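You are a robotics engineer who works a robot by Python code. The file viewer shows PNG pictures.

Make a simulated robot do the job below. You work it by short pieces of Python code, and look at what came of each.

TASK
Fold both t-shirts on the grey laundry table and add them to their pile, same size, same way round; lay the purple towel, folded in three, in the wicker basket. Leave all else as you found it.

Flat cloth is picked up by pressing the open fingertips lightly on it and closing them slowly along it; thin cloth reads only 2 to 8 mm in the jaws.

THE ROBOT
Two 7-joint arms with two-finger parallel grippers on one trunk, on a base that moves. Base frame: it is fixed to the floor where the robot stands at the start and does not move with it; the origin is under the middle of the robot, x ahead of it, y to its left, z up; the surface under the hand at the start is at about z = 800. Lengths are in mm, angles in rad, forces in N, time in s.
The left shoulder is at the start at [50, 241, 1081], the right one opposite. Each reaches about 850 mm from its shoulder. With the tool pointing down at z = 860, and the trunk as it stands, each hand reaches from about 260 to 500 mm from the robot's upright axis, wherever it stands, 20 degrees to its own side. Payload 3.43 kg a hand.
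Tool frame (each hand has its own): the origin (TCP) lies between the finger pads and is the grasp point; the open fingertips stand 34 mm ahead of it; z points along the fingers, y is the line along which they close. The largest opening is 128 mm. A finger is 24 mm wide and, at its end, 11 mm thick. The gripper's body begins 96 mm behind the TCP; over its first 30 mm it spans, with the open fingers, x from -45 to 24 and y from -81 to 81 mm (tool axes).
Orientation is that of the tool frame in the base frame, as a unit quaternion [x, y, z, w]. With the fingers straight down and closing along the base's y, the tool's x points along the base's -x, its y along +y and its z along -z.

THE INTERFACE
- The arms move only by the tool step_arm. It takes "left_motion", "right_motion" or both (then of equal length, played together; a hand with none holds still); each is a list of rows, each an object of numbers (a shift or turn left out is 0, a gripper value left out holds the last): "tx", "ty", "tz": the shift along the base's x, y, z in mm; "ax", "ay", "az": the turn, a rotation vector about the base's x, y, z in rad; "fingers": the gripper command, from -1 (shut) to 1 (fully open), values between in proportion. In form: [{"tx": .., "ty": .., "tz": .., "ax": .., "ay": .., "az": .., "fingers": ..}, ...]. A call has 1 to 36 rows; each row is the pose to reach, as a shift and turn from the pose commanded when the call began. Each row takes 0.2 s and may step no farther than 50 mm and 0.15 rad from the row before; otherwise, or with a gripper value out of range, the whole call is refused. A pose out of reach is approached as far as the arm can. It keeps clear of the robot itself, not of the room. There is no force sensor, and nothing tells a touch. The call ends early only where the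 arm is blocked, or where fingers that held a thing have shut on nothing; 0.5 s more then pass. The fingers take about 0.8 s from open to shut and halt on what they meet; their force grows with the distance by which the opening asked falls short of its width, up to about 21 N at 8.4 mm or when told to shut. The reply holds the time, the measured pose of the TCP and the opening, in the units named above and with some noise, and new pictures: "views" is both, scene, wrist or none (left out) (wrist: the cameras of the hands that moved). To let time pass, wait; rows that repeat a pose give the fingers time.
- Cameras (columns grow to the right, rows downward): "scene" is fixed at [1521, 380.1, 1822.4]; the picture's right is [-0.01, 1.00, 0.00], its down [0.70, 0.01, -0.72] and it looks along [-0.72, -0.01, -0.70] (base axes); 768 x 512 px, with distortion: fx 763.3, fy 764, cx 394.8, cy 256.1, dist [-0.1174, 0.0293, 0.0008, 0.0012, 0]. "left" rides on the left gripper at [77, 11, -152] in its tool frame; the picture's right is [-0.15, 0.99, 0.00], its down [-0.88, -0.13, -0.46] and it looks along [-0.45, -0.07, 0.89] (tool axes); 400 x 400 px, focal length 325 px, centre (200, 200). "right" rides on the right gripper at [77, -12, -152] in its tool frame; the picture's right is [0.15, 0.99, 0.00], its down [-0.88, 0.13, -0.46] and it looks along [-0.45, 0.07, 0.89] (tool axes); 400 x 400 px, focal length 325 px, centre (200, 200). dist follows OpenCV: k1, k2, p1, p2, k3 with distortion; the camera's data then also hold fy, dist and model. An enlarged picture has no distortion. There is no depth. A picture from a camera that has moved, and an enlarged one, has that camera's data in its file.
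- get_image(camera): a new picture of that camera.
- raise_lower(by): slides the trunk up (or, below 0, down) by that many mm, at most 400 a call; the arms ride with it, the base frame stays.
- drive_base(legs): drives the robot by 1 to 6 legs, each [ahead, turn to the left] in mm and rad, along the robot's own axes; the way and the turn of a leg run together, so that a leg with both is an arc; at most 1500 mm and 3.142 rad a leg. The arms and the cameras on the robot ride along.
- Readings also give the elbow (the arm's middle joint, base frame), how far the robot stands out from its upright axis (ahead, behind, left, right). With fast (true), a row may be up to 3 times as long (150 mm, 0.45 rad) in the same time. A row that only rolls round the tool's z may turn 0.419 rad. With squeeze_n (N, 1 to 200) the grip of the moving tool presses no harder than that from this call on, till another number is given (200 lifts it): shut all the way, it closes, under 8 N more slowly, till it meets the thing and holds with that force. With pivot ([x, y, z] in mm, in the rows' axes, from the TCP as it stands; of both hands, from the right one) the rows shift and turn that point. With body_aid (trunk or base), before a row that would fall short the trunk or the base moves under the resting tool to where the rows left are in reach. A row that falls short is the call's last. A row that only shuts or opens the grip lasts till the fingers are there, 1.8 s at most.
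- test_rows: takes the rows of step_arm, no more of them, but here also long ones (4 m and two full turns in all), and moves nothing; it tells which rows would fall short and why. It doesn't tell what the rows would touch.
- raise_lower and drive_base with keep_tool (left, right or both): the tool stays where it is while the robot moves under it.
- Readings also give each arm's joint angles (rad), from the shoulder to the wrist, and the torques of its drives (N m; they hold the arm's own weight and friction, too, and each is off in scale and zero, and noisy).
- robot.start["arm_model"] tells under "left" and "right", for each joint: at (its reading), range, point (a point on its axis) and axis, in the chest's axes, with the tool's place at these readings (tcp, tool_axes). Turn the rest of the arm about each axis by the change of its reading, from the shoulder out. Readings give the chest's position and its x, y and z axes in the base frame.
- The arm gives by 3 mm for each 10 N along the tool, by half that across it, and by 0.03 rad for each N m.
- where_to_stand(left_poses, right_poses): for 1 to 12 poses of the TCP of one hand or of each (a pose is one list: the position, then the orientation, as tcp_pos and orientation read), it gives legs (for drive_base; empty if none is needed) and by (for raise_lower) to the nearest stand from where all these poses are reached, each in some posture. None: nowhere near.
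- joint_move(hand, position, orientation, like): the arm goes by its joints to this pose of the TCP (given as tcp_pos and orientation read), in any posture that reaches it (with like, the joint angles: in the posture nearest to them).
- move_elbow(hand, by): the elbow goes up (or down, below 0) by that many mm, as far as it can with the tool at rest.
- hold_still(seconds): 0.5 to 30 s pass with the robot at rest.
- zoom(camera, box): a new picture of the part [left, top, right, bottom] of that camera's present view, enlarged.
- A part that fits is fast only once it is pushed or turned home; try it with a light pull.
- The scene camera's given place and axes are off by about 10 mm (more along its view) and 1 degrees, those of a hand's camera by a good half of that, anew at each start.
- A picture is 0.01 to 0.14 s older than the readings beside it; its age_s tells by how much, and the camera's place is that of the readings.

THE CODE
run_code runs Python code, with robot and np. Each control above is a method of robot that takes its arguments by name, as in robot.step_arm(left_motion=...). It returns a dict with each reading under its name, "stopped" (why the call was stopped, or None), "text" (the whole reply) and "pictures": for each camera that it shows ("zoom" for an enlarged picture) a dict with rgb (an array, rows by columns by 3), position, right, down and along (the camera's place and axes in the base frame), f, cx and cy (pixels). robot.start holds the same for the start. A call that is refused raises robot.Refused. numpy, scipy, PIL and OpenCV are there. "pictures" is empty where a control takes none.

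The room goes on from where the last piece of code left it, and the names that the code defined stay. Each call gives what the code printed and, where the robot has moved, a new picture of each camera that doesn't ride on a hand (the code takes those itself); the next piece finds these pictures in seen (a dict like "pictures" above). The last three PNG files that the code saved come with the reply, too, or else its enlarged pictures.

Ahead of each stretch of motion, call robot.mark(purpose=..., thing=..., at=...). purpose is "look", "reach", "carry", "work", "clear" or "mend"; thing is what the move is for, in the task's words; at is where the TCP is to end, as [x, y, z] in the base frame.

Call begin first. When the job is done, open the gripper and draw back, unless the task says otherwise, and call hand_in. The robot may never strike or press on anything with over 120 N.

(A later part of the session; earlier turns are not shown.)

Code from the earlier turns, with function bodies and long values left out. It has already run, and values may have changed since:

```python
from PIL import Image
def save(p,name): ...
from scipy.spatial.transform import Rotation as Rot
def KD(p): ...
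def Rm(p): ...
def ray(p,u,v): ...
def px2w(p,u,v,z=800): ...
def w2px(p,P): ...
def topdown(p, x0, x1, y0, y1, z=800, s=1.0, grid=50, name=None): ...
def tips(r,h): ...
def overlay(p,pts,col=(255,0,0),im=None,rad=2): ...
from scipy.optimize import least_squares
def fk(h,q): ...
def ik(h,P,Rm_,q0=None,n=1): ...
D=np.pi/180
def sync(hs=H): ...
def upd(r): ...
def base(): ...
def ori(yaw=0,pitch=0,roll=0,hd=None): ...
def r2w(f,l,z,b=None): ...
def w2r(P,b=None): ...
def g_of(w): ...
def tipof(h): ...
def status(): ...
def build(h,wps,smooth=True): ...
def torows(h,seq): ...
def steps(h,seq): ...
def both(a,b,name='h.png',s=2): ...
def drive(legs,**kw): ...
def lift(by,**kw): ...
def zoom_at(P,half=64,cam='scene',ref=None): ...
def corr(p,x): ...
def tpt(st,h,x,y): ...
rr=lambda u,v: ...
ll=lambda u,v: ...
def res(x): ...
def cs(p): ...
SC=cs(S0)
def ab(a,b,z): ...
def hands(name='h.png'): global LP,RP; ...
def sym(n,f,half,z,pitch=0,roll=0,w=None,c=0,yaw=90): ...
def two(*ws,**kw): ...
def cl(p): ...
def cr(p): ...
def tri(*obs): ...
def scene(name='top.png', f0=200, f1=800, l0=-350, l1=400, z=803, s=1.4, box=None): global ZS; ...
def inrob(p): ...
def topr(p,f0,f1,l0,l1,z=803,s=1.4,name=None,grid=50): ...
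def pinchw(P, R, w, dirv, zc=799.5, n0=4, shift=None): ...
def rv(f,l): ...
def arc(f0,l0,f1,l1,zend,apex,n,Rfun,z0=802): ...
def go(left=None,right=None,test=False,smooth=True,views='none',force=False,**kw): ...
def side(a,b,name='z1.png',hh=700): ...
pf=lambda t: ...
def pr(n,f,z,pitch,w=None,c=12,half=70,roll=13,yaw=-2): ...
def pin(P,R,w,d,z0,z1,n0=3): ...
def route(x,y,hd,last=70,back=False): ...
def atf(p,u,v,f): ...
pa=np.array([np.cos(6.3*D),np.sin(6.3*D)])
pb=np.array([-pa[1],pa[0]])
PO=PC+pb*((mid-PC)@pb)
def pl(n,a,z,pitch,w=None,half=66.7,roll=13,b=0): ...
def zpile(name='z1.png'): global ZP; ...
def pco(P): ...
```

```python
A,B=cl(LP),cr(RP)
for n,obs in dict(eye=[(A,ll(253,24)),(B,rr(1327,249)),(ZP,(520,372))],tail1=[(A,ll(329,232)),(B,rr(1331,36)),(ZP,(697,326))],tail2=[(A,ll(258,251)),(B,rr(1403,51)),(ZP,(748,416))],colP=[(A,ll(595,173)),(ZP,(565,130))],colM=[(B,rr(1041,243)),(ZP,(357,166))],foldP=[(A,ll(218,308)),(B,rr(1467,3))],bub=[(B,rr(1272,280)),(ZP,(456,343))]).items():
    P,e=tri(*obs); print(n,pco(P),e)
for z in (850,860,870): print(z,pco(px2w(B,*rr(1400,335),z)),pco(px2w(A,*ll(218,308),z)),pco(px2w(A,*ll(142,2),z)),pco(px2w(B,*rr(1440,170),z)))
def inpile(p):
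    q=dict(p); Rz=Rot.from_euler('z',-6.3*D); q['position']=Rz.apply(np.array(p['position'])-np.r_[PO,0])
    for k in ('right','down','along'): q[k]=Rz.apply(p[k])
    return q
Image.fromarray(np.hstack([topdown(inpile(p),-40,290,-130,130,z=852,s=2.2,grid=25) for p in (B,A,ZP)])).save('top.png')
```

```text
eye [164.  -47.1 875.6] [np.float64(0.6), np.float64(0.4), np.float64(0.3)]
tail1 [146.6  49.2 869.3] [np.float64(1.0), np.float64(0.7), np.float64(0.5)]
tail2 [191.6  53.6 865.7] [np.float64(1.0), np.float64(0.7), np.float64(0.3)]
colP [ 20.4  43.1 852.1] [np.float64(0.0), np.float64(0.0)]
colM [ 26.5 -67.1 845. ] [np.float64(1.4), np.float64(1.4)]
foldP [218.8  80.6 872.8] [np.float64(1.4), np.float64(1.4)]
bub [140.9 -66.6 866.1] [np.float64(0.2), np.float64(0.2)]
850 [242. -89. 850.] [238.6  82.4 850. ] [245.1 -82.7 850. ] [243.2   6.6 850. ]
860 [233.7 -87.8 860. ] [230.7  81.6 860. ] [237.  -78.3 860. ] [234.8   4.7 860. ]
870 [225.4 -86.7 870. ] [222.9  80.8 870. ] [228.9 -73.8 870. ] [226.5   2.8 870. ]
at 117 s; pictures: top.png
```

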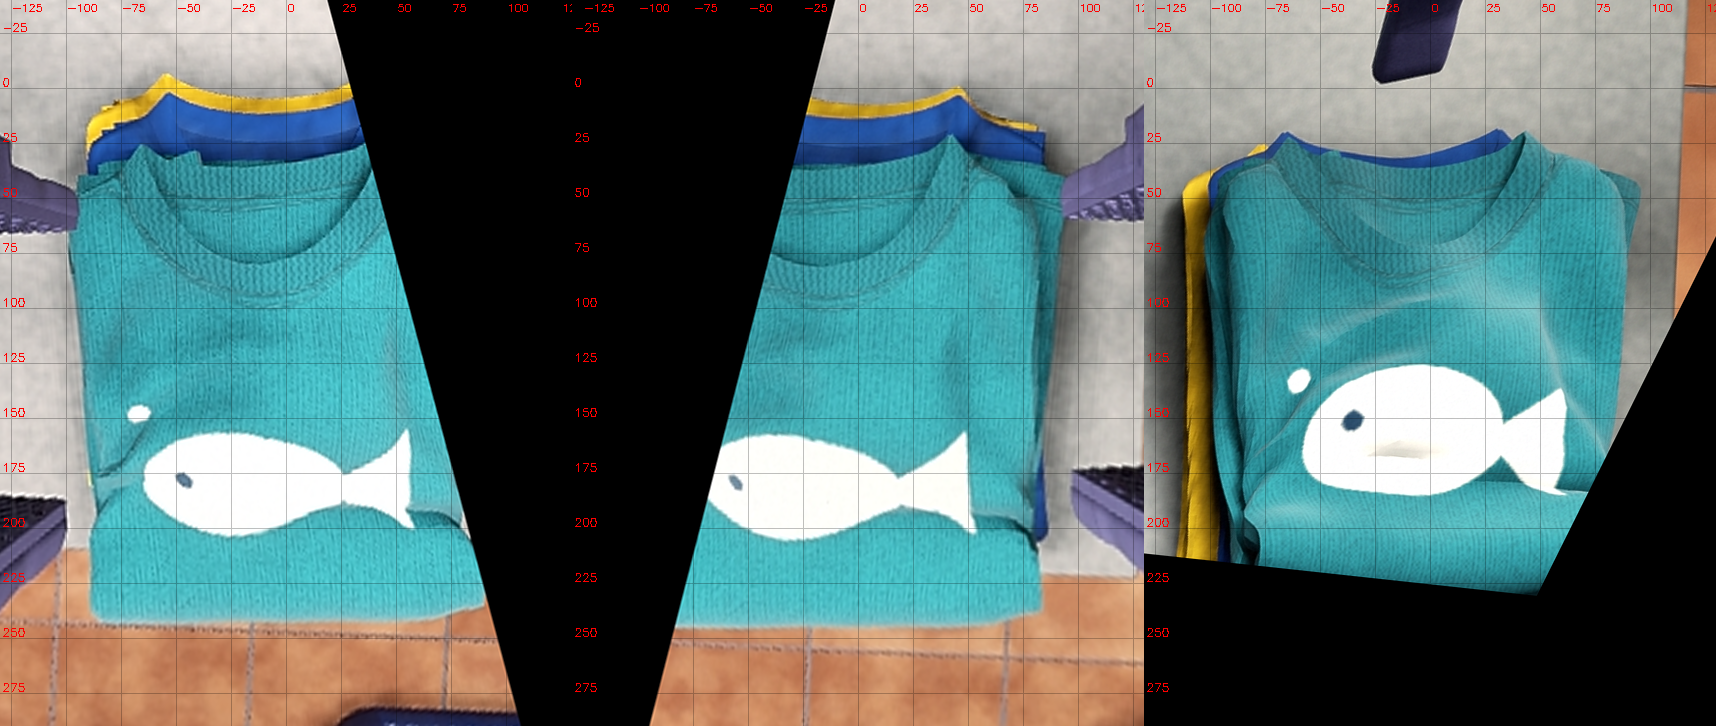

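```python
robot.mark(purpose='work',thing='teal t-shirt',at=np.r_[PO+95*pa+55*pb,888].round().tolist())
k=dict(half=58,roll=16,b=-6)
two(pl(5,132,890,28,14,**k),pl(2,130,860,28,**k),pl(4,106,857,27,**k),pl(3,92,900,25,**k),pl(4,20,985,15,50,half=90)); status(); zpile(); hands()
A,B=cl(LP),cr(RP)
Image.fromarray(np.hstack([topdown(inpile(p),-40,290,-130,130,z=852,s=2.2,grid=25) for p in (B,A,ZP)])).save('top.png')
```

```text
left tip [817.5 929.7 985.2] rel [645. 151. 985.] err [-0.3 -0.2  0.1] w 50.3 q [2.0, 0.42, -1.88, 0.99, -1.08, 1.35, -1.14] tau [16.33, -1.24, 6.21, -2.45, 0.11, -0.31, 0.0]
right tip [837.5 750.5 985.2] rel [633. -29. 985.] err [ 0.1 -0.4  0.2] w 50.4 q [1.98, 0.19, -1.79, 0.98, -1.2, 1.34, -0.76] tau [17.15, -0.33, 6.41, -2.21, 0.03, -0.29, -0.07]
base [209.7   667.      0.178] chest z 1080.8 out [680.0, 280.0, 420.0, 350.0] t 120.7
at 121 s; pictures: scene, z1.png, h.png, top.png
```

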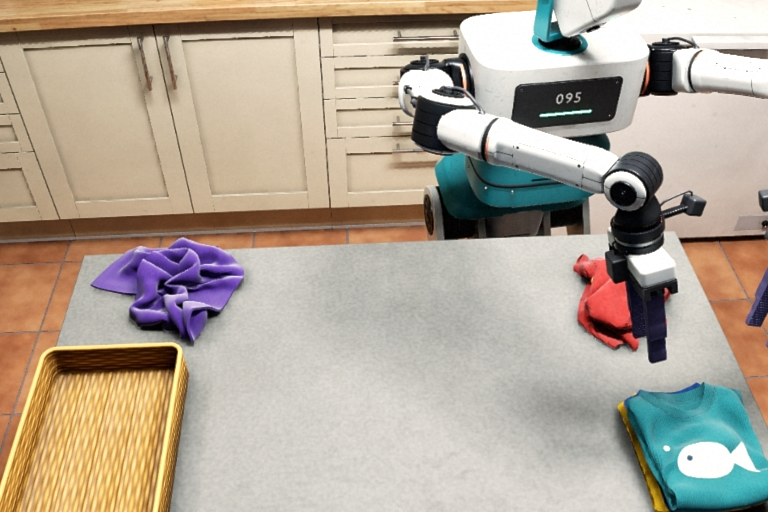

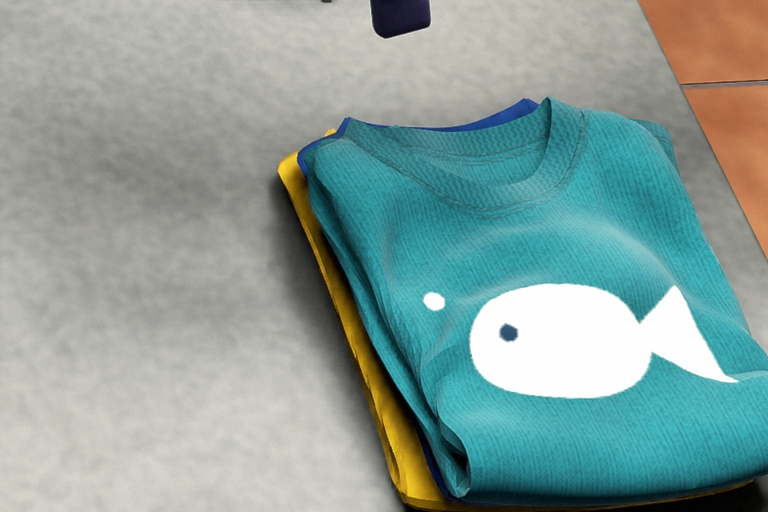

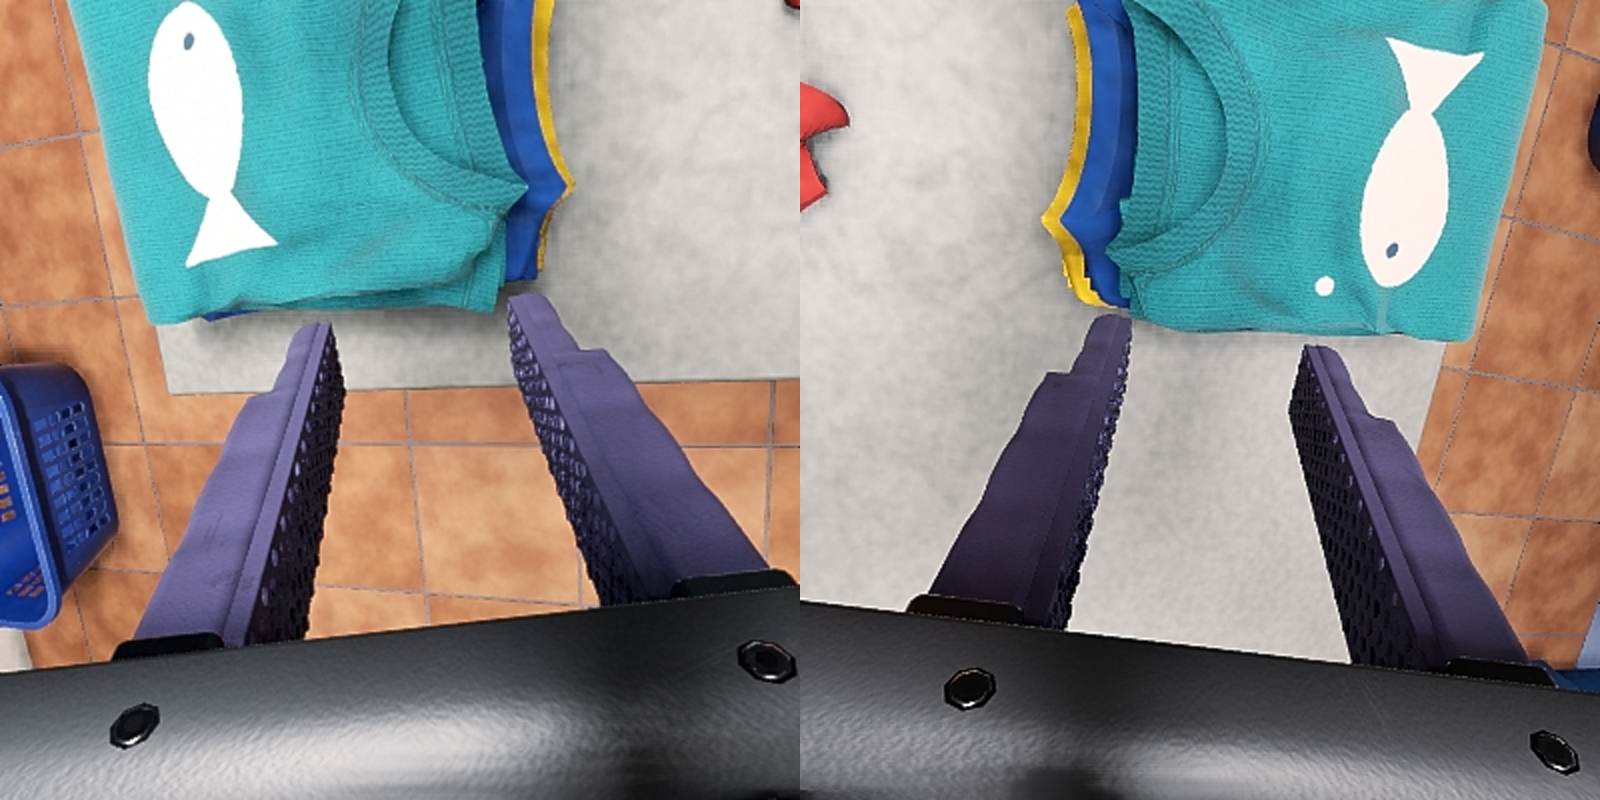

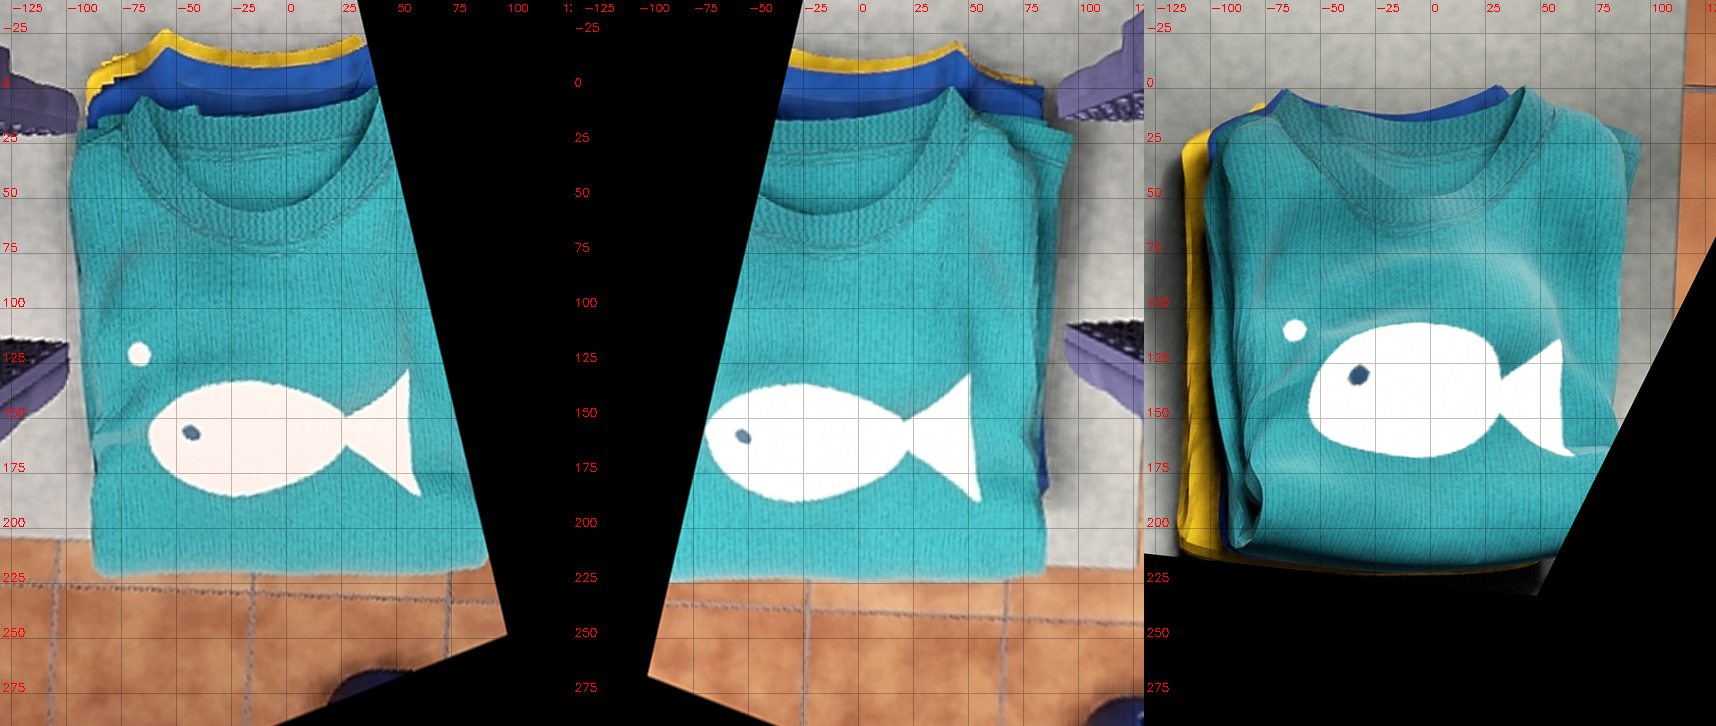

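```python
PO0=PO.copy(); PO=PO-17*pa
for n,obs in dict(eye=[(A,ll(189,41)),(B,rr(1391,250))],tail1=[(A,ll(277,245)),(B,rr(1387,37))],tail2=[(A,ll(186,267)),(B,rr(1484,52))]).items():
    P,e=tri(*obs); print(n,pco(P),e)
robot.mark(purpose='reach',thing='red t-shirt',at=r2w(380,-50,1030).round().tolist())
go(left=[(7,r2w(400,200,1000),ori(90,0,-18),50)],right=[(7,r2w(380,-60,1000),ori(-90,0,18),50)]); status(); hands()
zred=zoom_at([570,800,820],90,ref=SC); save(zred,'z1.png')
```

```text
eye [160.2 -44.1 874.2] [np.float64(0.7), np.float64(0.7)]
tail1 [140.5  51.8 862.8] [np.float64(0.6), np.float64(0.6)]
tail2 [193.2  55.9 866.5] [np.float64(1.0), np.float64(1.0)]
left tip [567.5 934.3 999.7] rel [ 400.  200. 1000.] err [-0.6 -0.4 -0.2] w 50.3 q [2.29, 0.99, -1.89, 1.87, -0.92, 1.5, -0.71] tau [9.79, -4.24, 6.45, -2.55, 0.24, -0.23, 0.03]
right tip [594.4 675.4 999.7] rel [ 380.  -60. 1000.] err [-0.1  0.2 -0.2] w 50.4 q [2.15, 0.68, -1.68, 1.91, -0.96, 1.37, -0.35] tau [11.32, -2.0, 6.74, -2.59, 0.22, -0.26, -0.09]
base [209.7   667.      0.178] chest z 1081.9 out [470.0, 280.0, 560.0, 480.0] t 122.5
at 122 s; pictures: scene, h.png, z1.png
```

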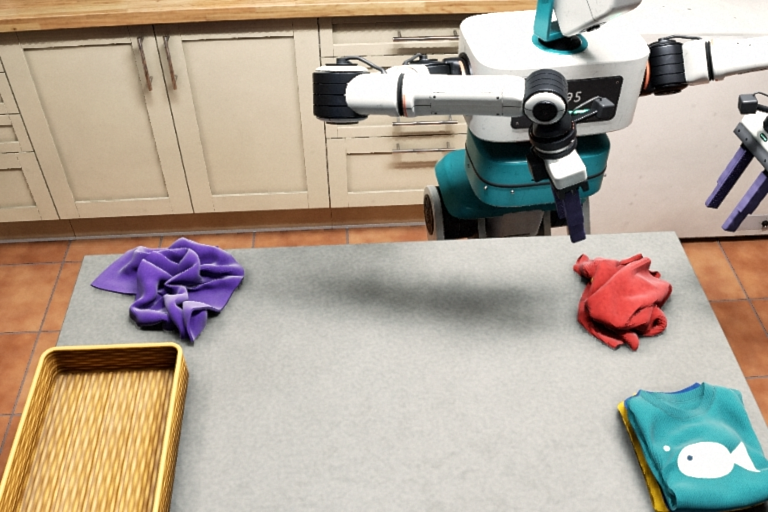

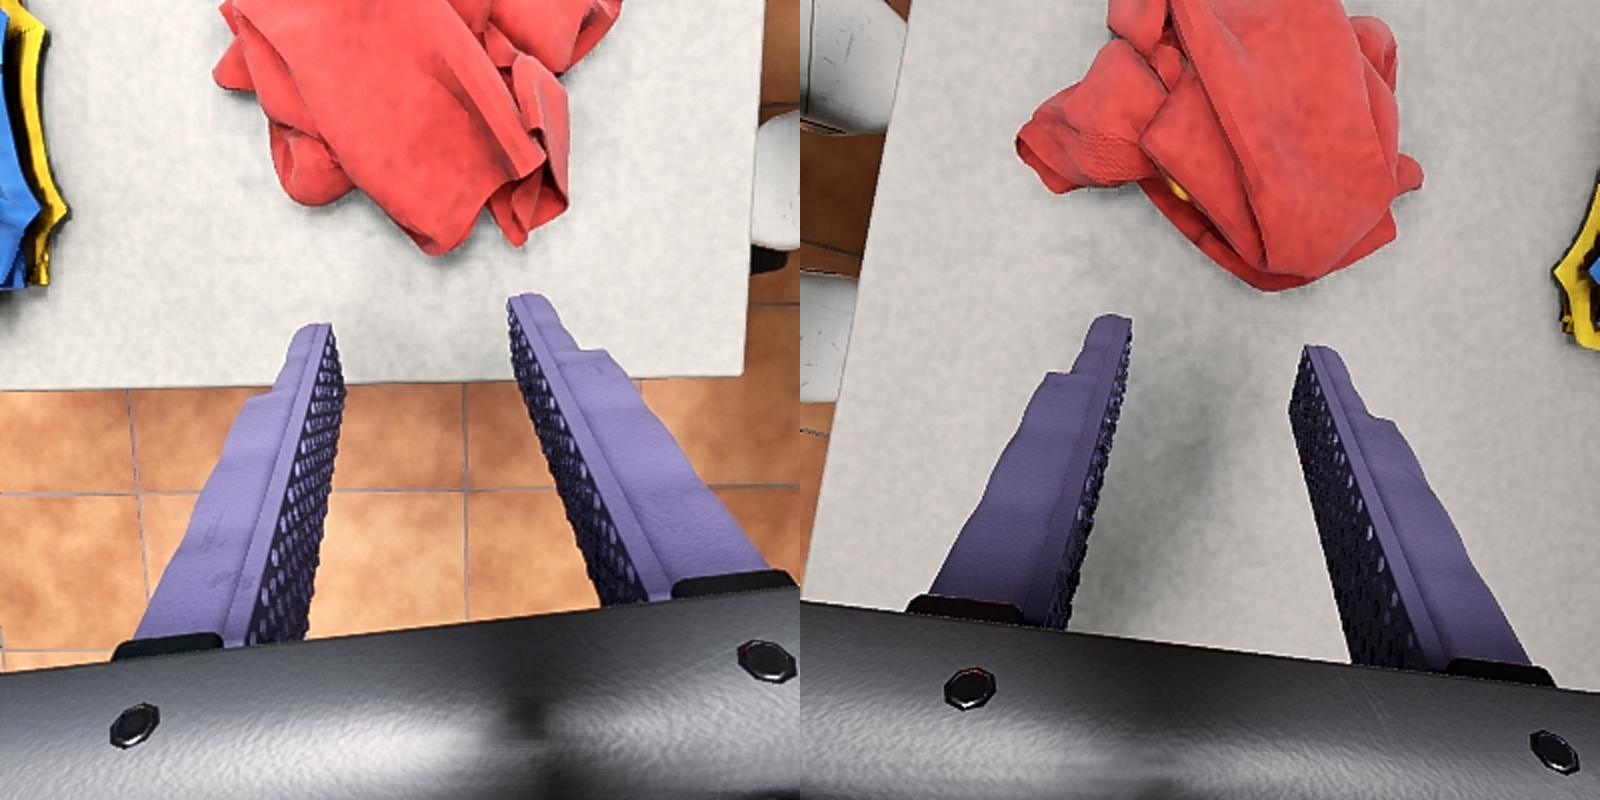

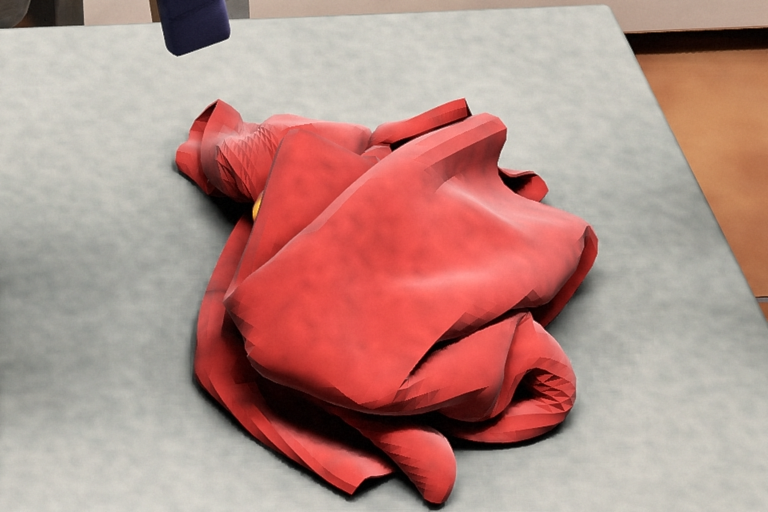

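```python
zl=robot.zoom(camera='left',box=[100,0,310,210])['pictures']['zoom']; zr=robot.zoom(camera='right',box=[100,0,320,220])['pictures']['zoom']; both(zl,zr,'z1.png',2)
zl2=robot.zoom(camera='left',box=[205,10,325,130])['pictures']['zoom']; zr2=robot.zoom(camera='right',box=[100,0,210,110])['pictures']['zoom']; both(zl2,zr2,'z2.png',2)
```

```text
at 122 s; pictures: z1.png, z2.png
```

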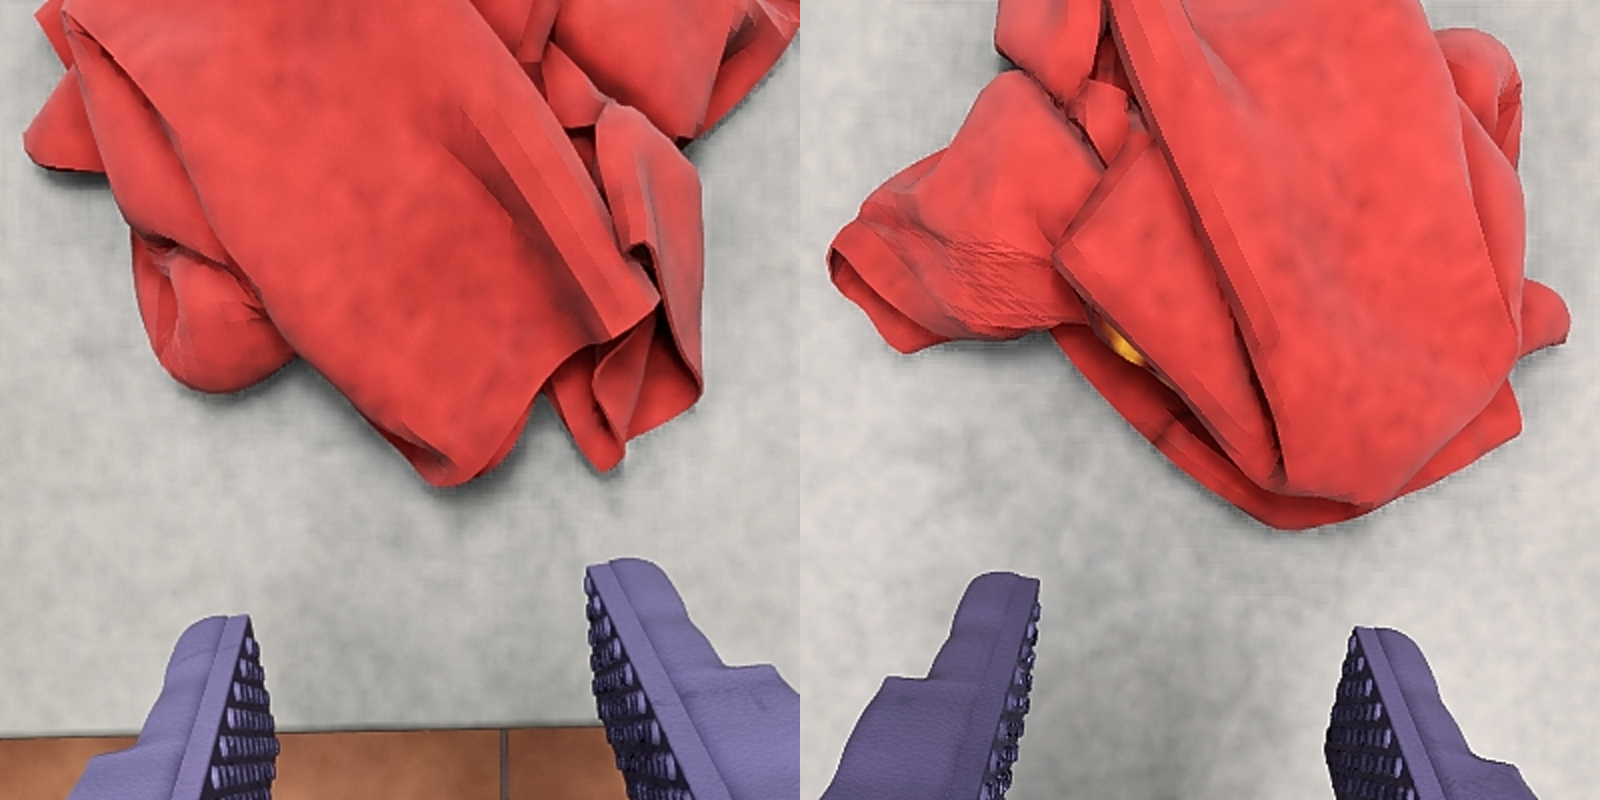

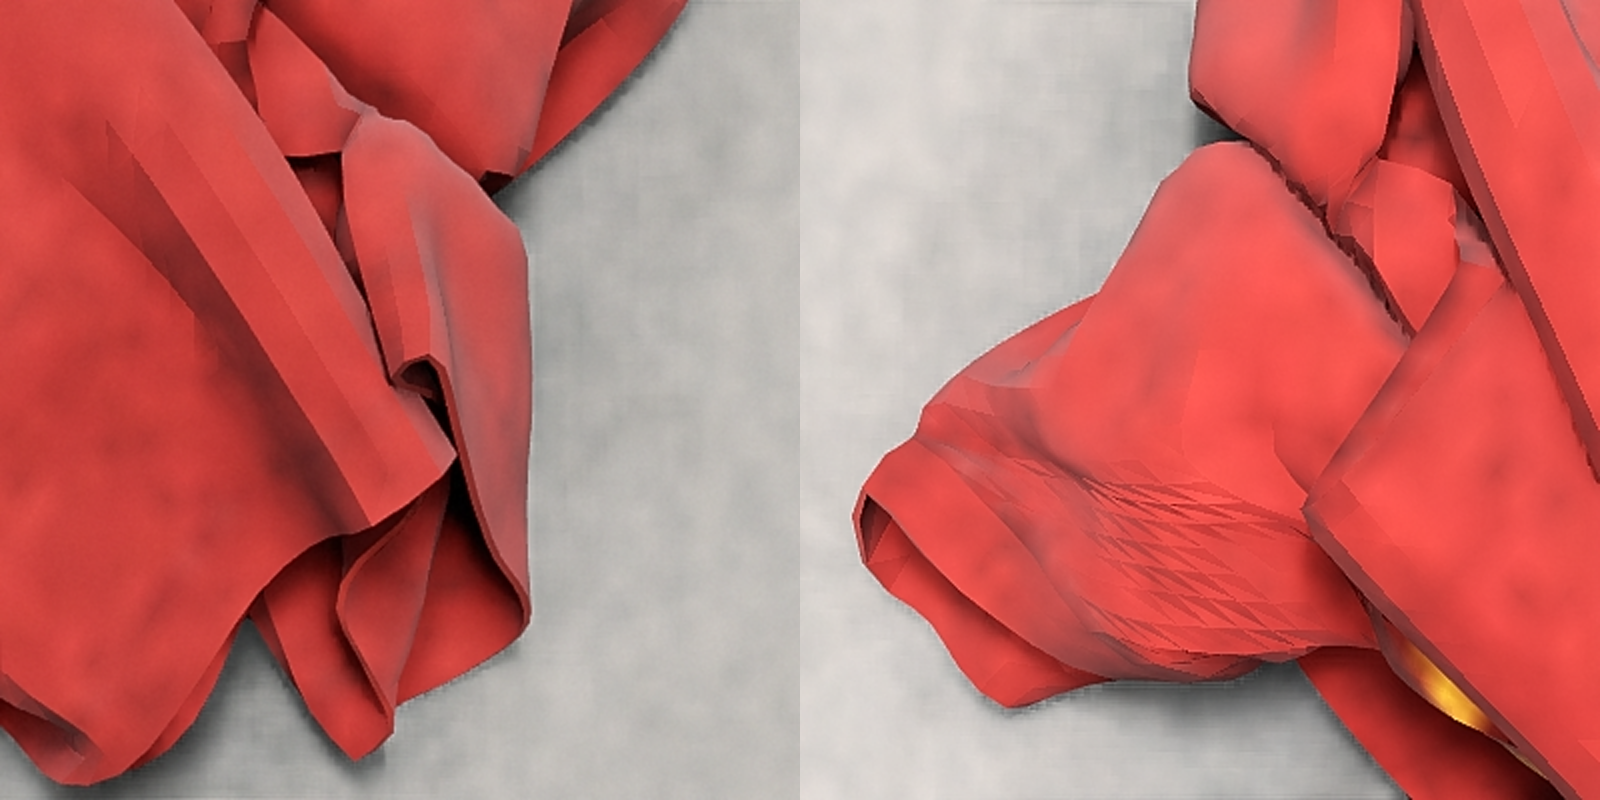

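```python
Z=cs(zred); Rr2=cr(zr2); Lr2=cl(zl2)
for n,obs in dict(top=[(Z,(218,100)),(Rr2,rr(868,490))],low=[(Z,(177,162)),(Rr2,rr(1010,707))],yel=[(Z,(257,208)),(Rr2,rr(1450,700))],peak=[(Z,(290,127)),(Rr2,rr(1305,508))],cuff=[(Z,(465,99)),(Lr2,ll(430,357))],hemc=[(Z,(500,117)),(Lr2,ll(455,455))],knob=[(Z,(280,116)),(Rr2,rr(1215,160))]).items():
    P,e=tri(*obs); print(n,w2r(P).round(),e)
Image.fromarray(np.hstack([topr(p,220,520,-100,220,z=825,s=2.2,grid=20) for p in (cr(RP),cl(LP))])).save('top.png')
```

```text
top [270.  34. 818.] [np.float64(0.2), np.float64(0.2)]
low [291.   8. 803.] [np.float64(0.7), np.float64(0.7)]
yel [360.  14. 841.] [np.float64(0.2), np.float64(0.2)]
peak [339.  31. 867.] [np.float64(0.8), np.float64(0.8)]
cuff [335. 115. 867.] [np.float64(0.4), np.float64(0.4)]
hemc [334. 131. 857.] [np.float64(5.1), np.float64(5.1)]
knob [315.  59. 850.] [np.float64(17.4), np.float64(17.4)]
at 122 s; pictures: top.png
```

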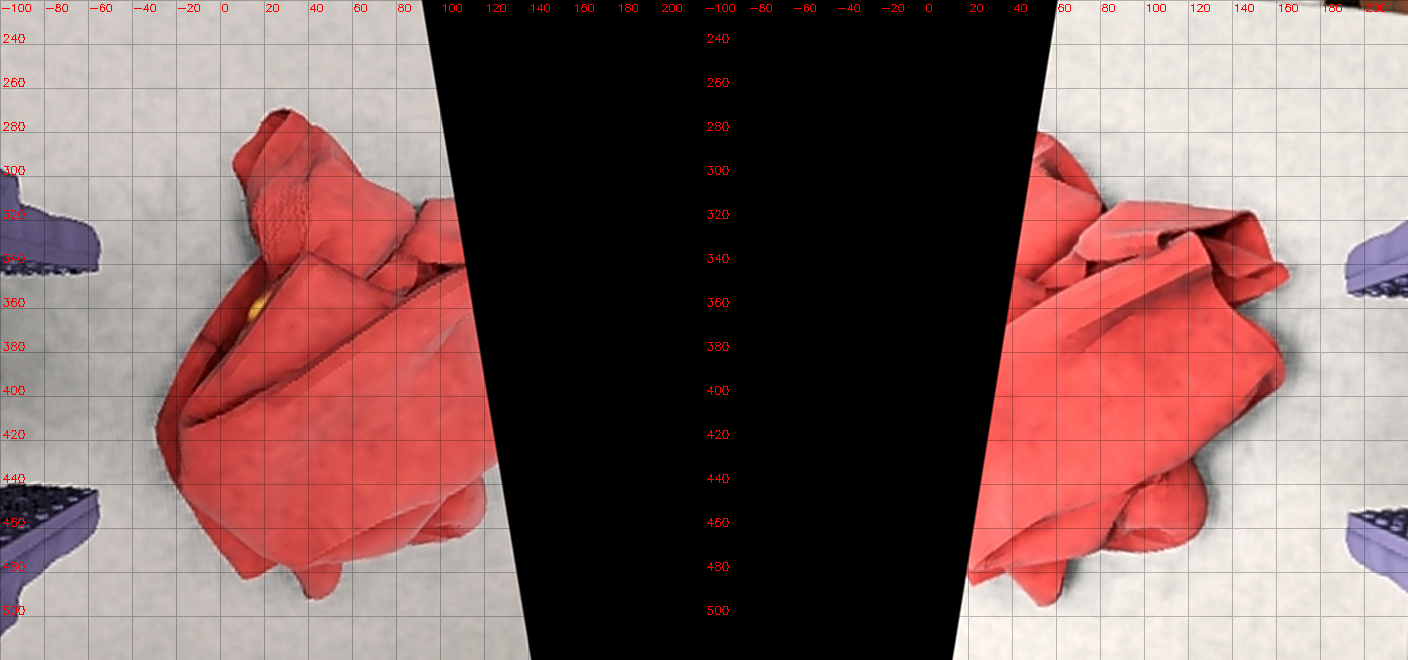

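```python
robot.mark(purpose='reach',thing='red t-shirt',at=r2w(292,30,836).round().tolist())
go(right=[(6,r2w(292,28,880),ori(-140),70),(4,r2w(292,30,802.5),None,None),(1,None,None,None),(5,r2w(292,30,802),None,0),(2,None,None,None)],left=[(6,r2w(420,300,1040),ori(90,0,-18),60)],smooth=False); status()
hands()
```

```text
left tip [ 569.7 1036.6 1040. ] rel [ 420.  300. 1040.] err [-0.3  0.  -0. ] w 59.0 q [2.33, 1.08, -1.89, 1.6, -0.93, 1.75, -0.97] tau [9.85, -5.49, 6.59, -1.79, 0.19, -0.22, 0.04]
right tip [491.8 748.4 802.1] rel [292.  30. 802.] err [0.1 0.3 0.1] w 5.3 q [2.15, -0.02, -2.06, 2.0, -1.14, 0.94, 1.02] tau [11.13, 2.3, 5.54, -1.79, -0.02, 0.0, -0.01]
base [209.7   667.      0.178] chest z 1080.5 out [490.0, 280.0, 570.0, 300.0] t 129.1
at 129 s; pictures: scene, h.png
```

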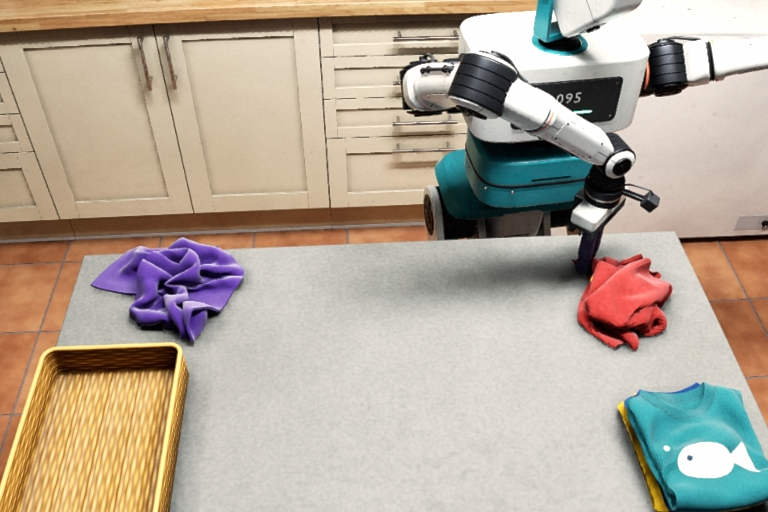

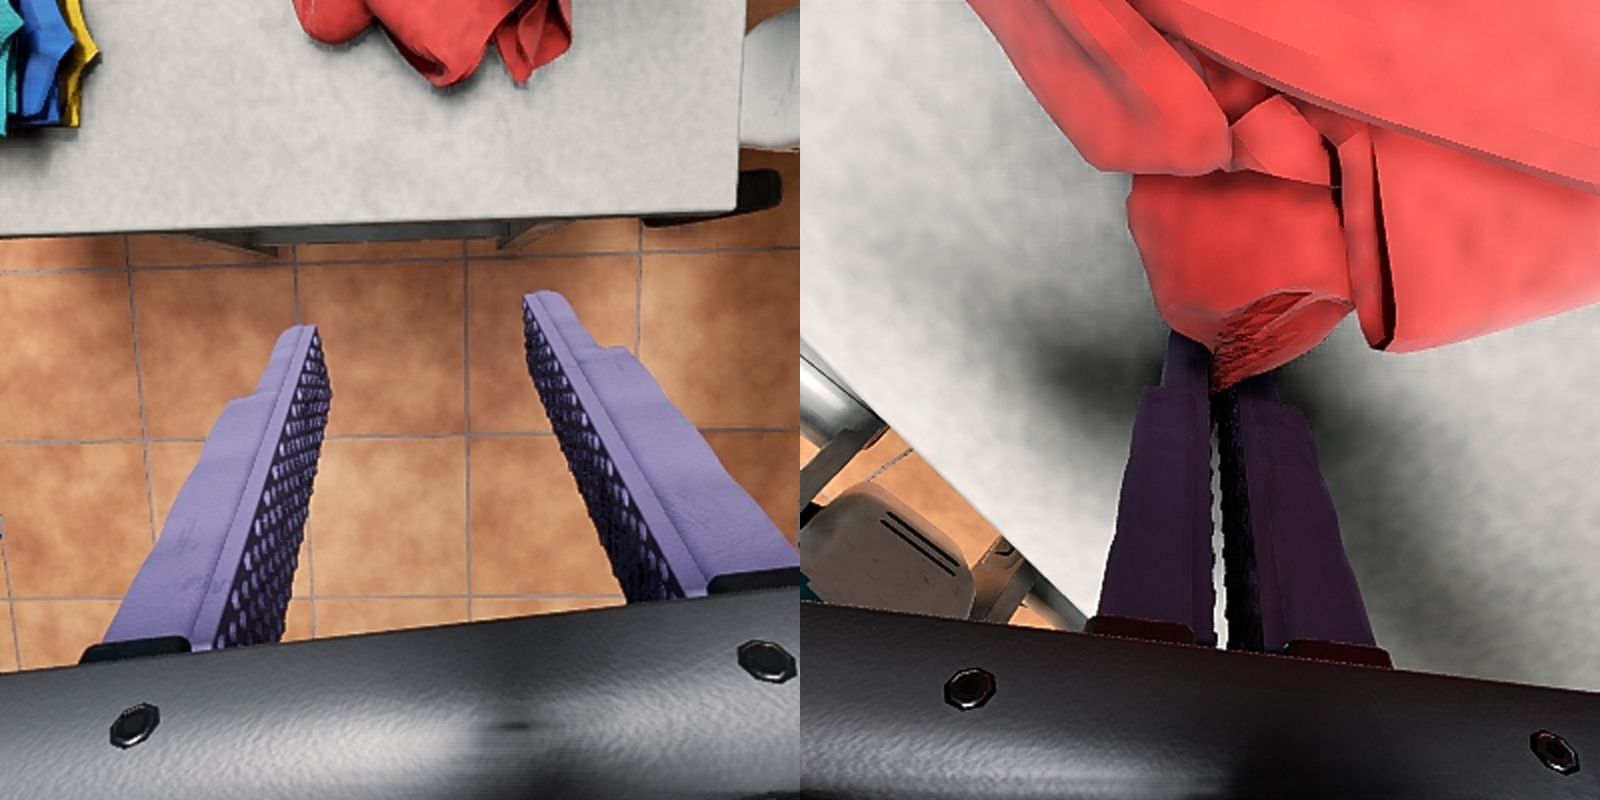

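```python
print('foot',[w2r(px2w(cl(LP),*ll(*uv),30)).round() for uv in ((645,222),(780,200),(780,172))],'leg',w2r(px2w(cl(LP),*ll(500,248),0)).round(),px2w(cl(LP),*ll(500,248),0).round())
robot.mark(purpose='work',thing='red t-shirt',at=r2w(380,-230,1350).round().tolist())
go(right=[(5,r2w(340,-10,960),ori(-125,5,5),None),(9,r2w(400,-200,1320),ori(-90,40,25),None)],left=[(14,r2w(430,200,1080),ori(90,20,-30),60)]); status()
zA=robot.zoom(camera='scene',box=[270,0,720,300])['pictures']['zoom']; save(zA,'z1.png'); hands()
```

```text
foot [array([ 25., 215.,  30.]), array([-206.,  211.,   30.]), array([-208.,  164.,   30.])] leg [279. 222.   0.] [445. 934.   0.]
left tip [ 597.6  940.3 1080.4] rel [ 430.  200. 1080.] err [0.  0.3 0.3] w 59.0 q [2.38, 1.17, -1.79, 1.91, -0.95, 1.35, -0.85] tau [8.03, -5.22, 6.53, -2.68, 0.14, -0.61, 0.03]
right tip [ 639.4  540.4 1320.3] rel [ 401. -201. 1320.] err [ 0.9 -0.5  0.5] w 5.2 q [2.62, 0.88, -1.43, 1.49, -1.02, 1.71, -0.81] tau [8.01, -5.43, 4.66, -2.28, -0.32, -1.0, -0.05]
base [209.7   667.      0.178] chest z 1081.7 out [470.0, 280.0, 580.0, 530.0] t 133.1
at 134 s; pictures: scene, z1.png, h.png
```

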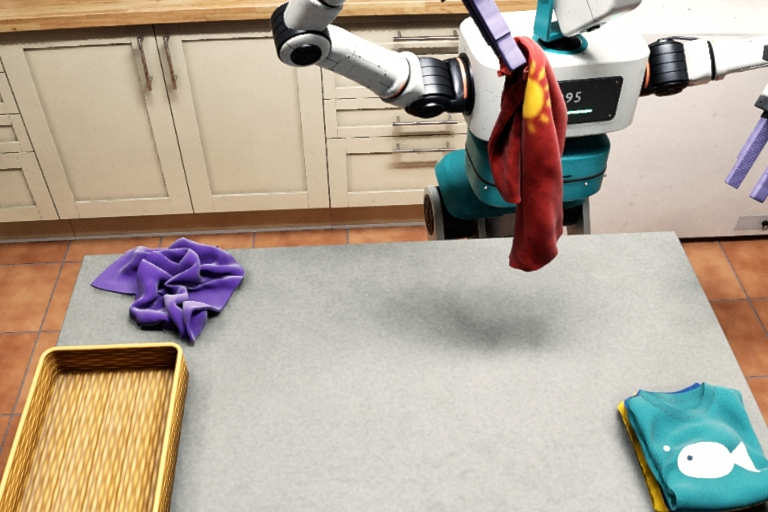

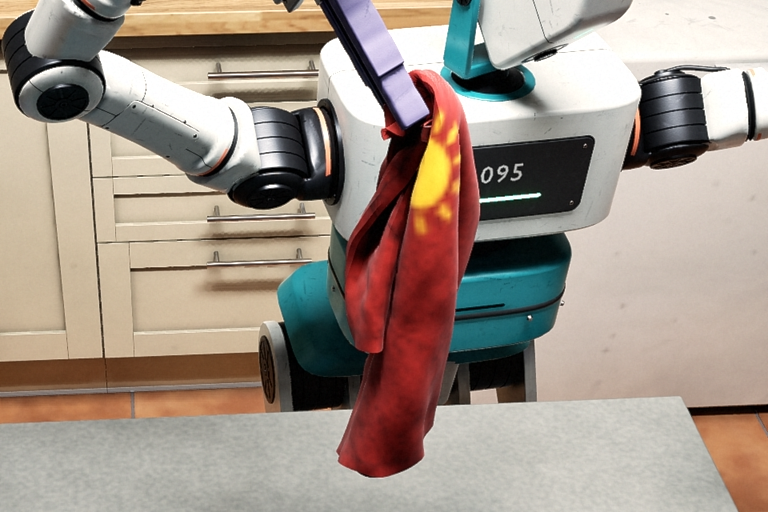

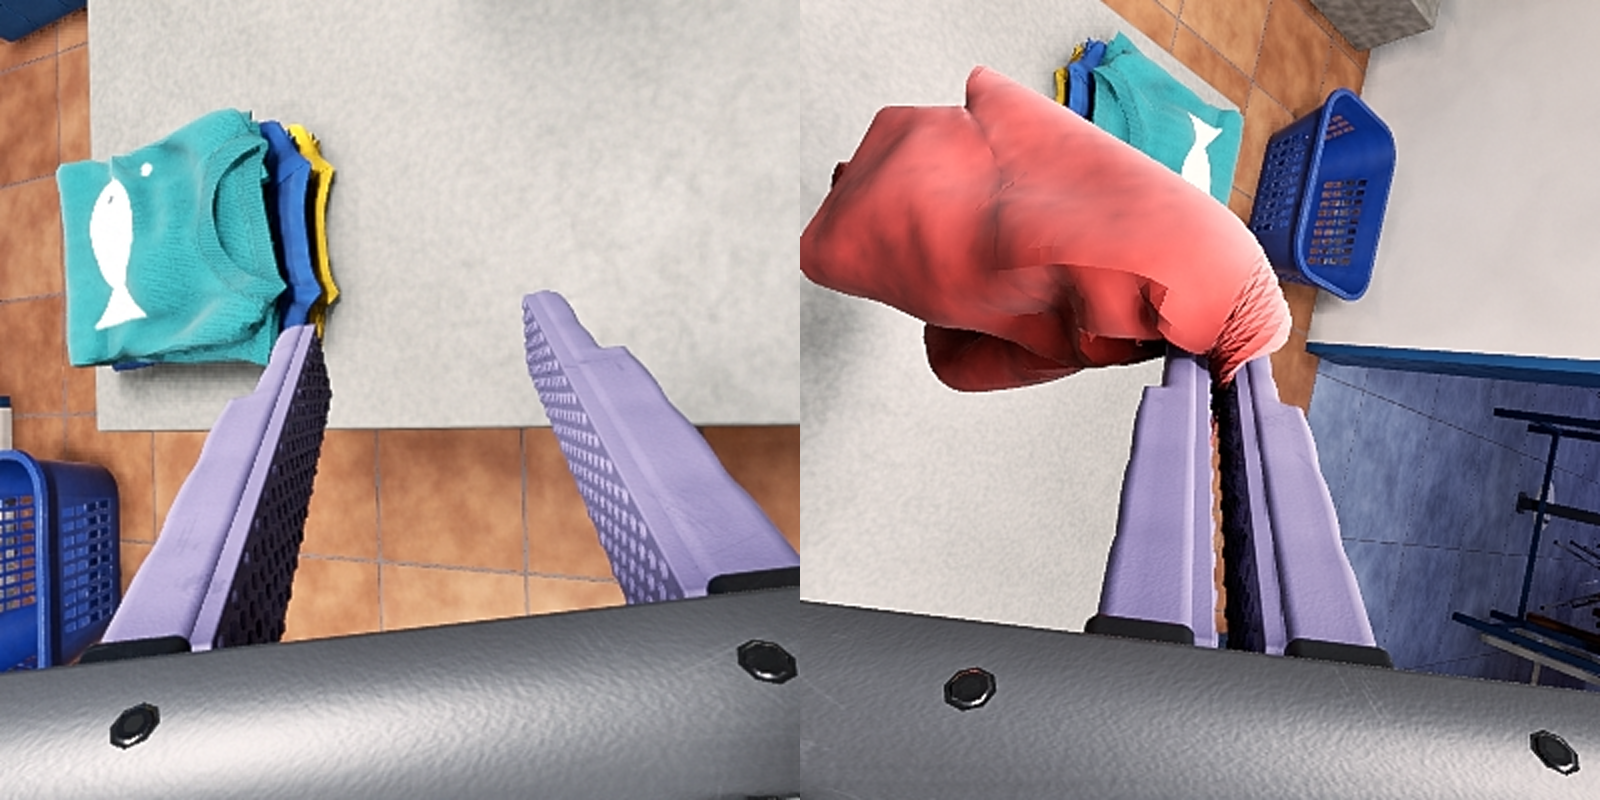

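```python
z=robot.zoom(camera='scene',box=[440,20,620,140])['pictures']['zoom']; zb=robot.zoom(camera='scene',box=[440,110,620,230])['pictures']['zoom']
Image.fromarray(np.vstack([z['rgb'],zb['rgb']])).save('z1.png')
def sim(legs,b=None):
    x,y,h=base() if b is None else b
    for d,t in legs:
        if abs(t)<1e-6: x+=d*np.cos(h); y+=d*np.sin(h)
        else: r=d/t; x+=r*(np.sin(h+t)-np.sin(h)); y+=-r*(np.cos(h+t)-np.cos(h))
        h+=t
    return np.array([x,y,h])
def solve_route(target,first):
    # first leg: an arc of the given length; then straight; then a turn on the spot
    f=lambda v:(sim([[first,v[0]],[v[1],0]])[:2]-target[:2])
    s=least_squares(f,[1.0,-250 if first<0 else 250]); v=s.x
    return [[first,v[0]],[v[1],0],[0,target[2]-base()[2]-v[0]]]
lg=solve_route(np.array([90,365,0.066]),-100); print(np.round(lg,3),sim(lg))
robot.mark(purpose='carry',thing='red t-shirt',at=[503,192,1350])
drive(lg); status()
zA=robot.zoom(camera='scene',box=[80,0,530,300])['pictures']['zoom']; save(zA,'z2.png'); hands()
```

```text
[[-100.       1.177]
 [-242.161    0.   ]
 [   0.      -1.289]] [ 90.    365.      0.066]
left tip [ 511.2  581.6 1080.3] rel [ 432.  196. 1080.] err [0. 0. 0.] w 59.0 q [2.37, 1.17, -1.78, 1.91, -0.95, 1.35, -0.85] tau [8.89, -4.79, 6.58, -2.41, 0.08, -0.76, 0.06]
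right tip [ 498.   180.7 1320. ] rel [ 399. -203. 1320.] err [0. 0. 0.] w 4.9 q [2.62, 0.89, -1.43, 1.5, -1.03, 1.71, -0.8] tau [7.19, -6.15, 4.59, -2.69, -0.3, -0.85, 0.04]
base [ 89.5   364.8     0.048] chest z 1081.7 out [470.0, 280.0, 580.0, 530.0] t 143.9
at 144 s; pictures: scene, z1.png, z2.png, h.png
```

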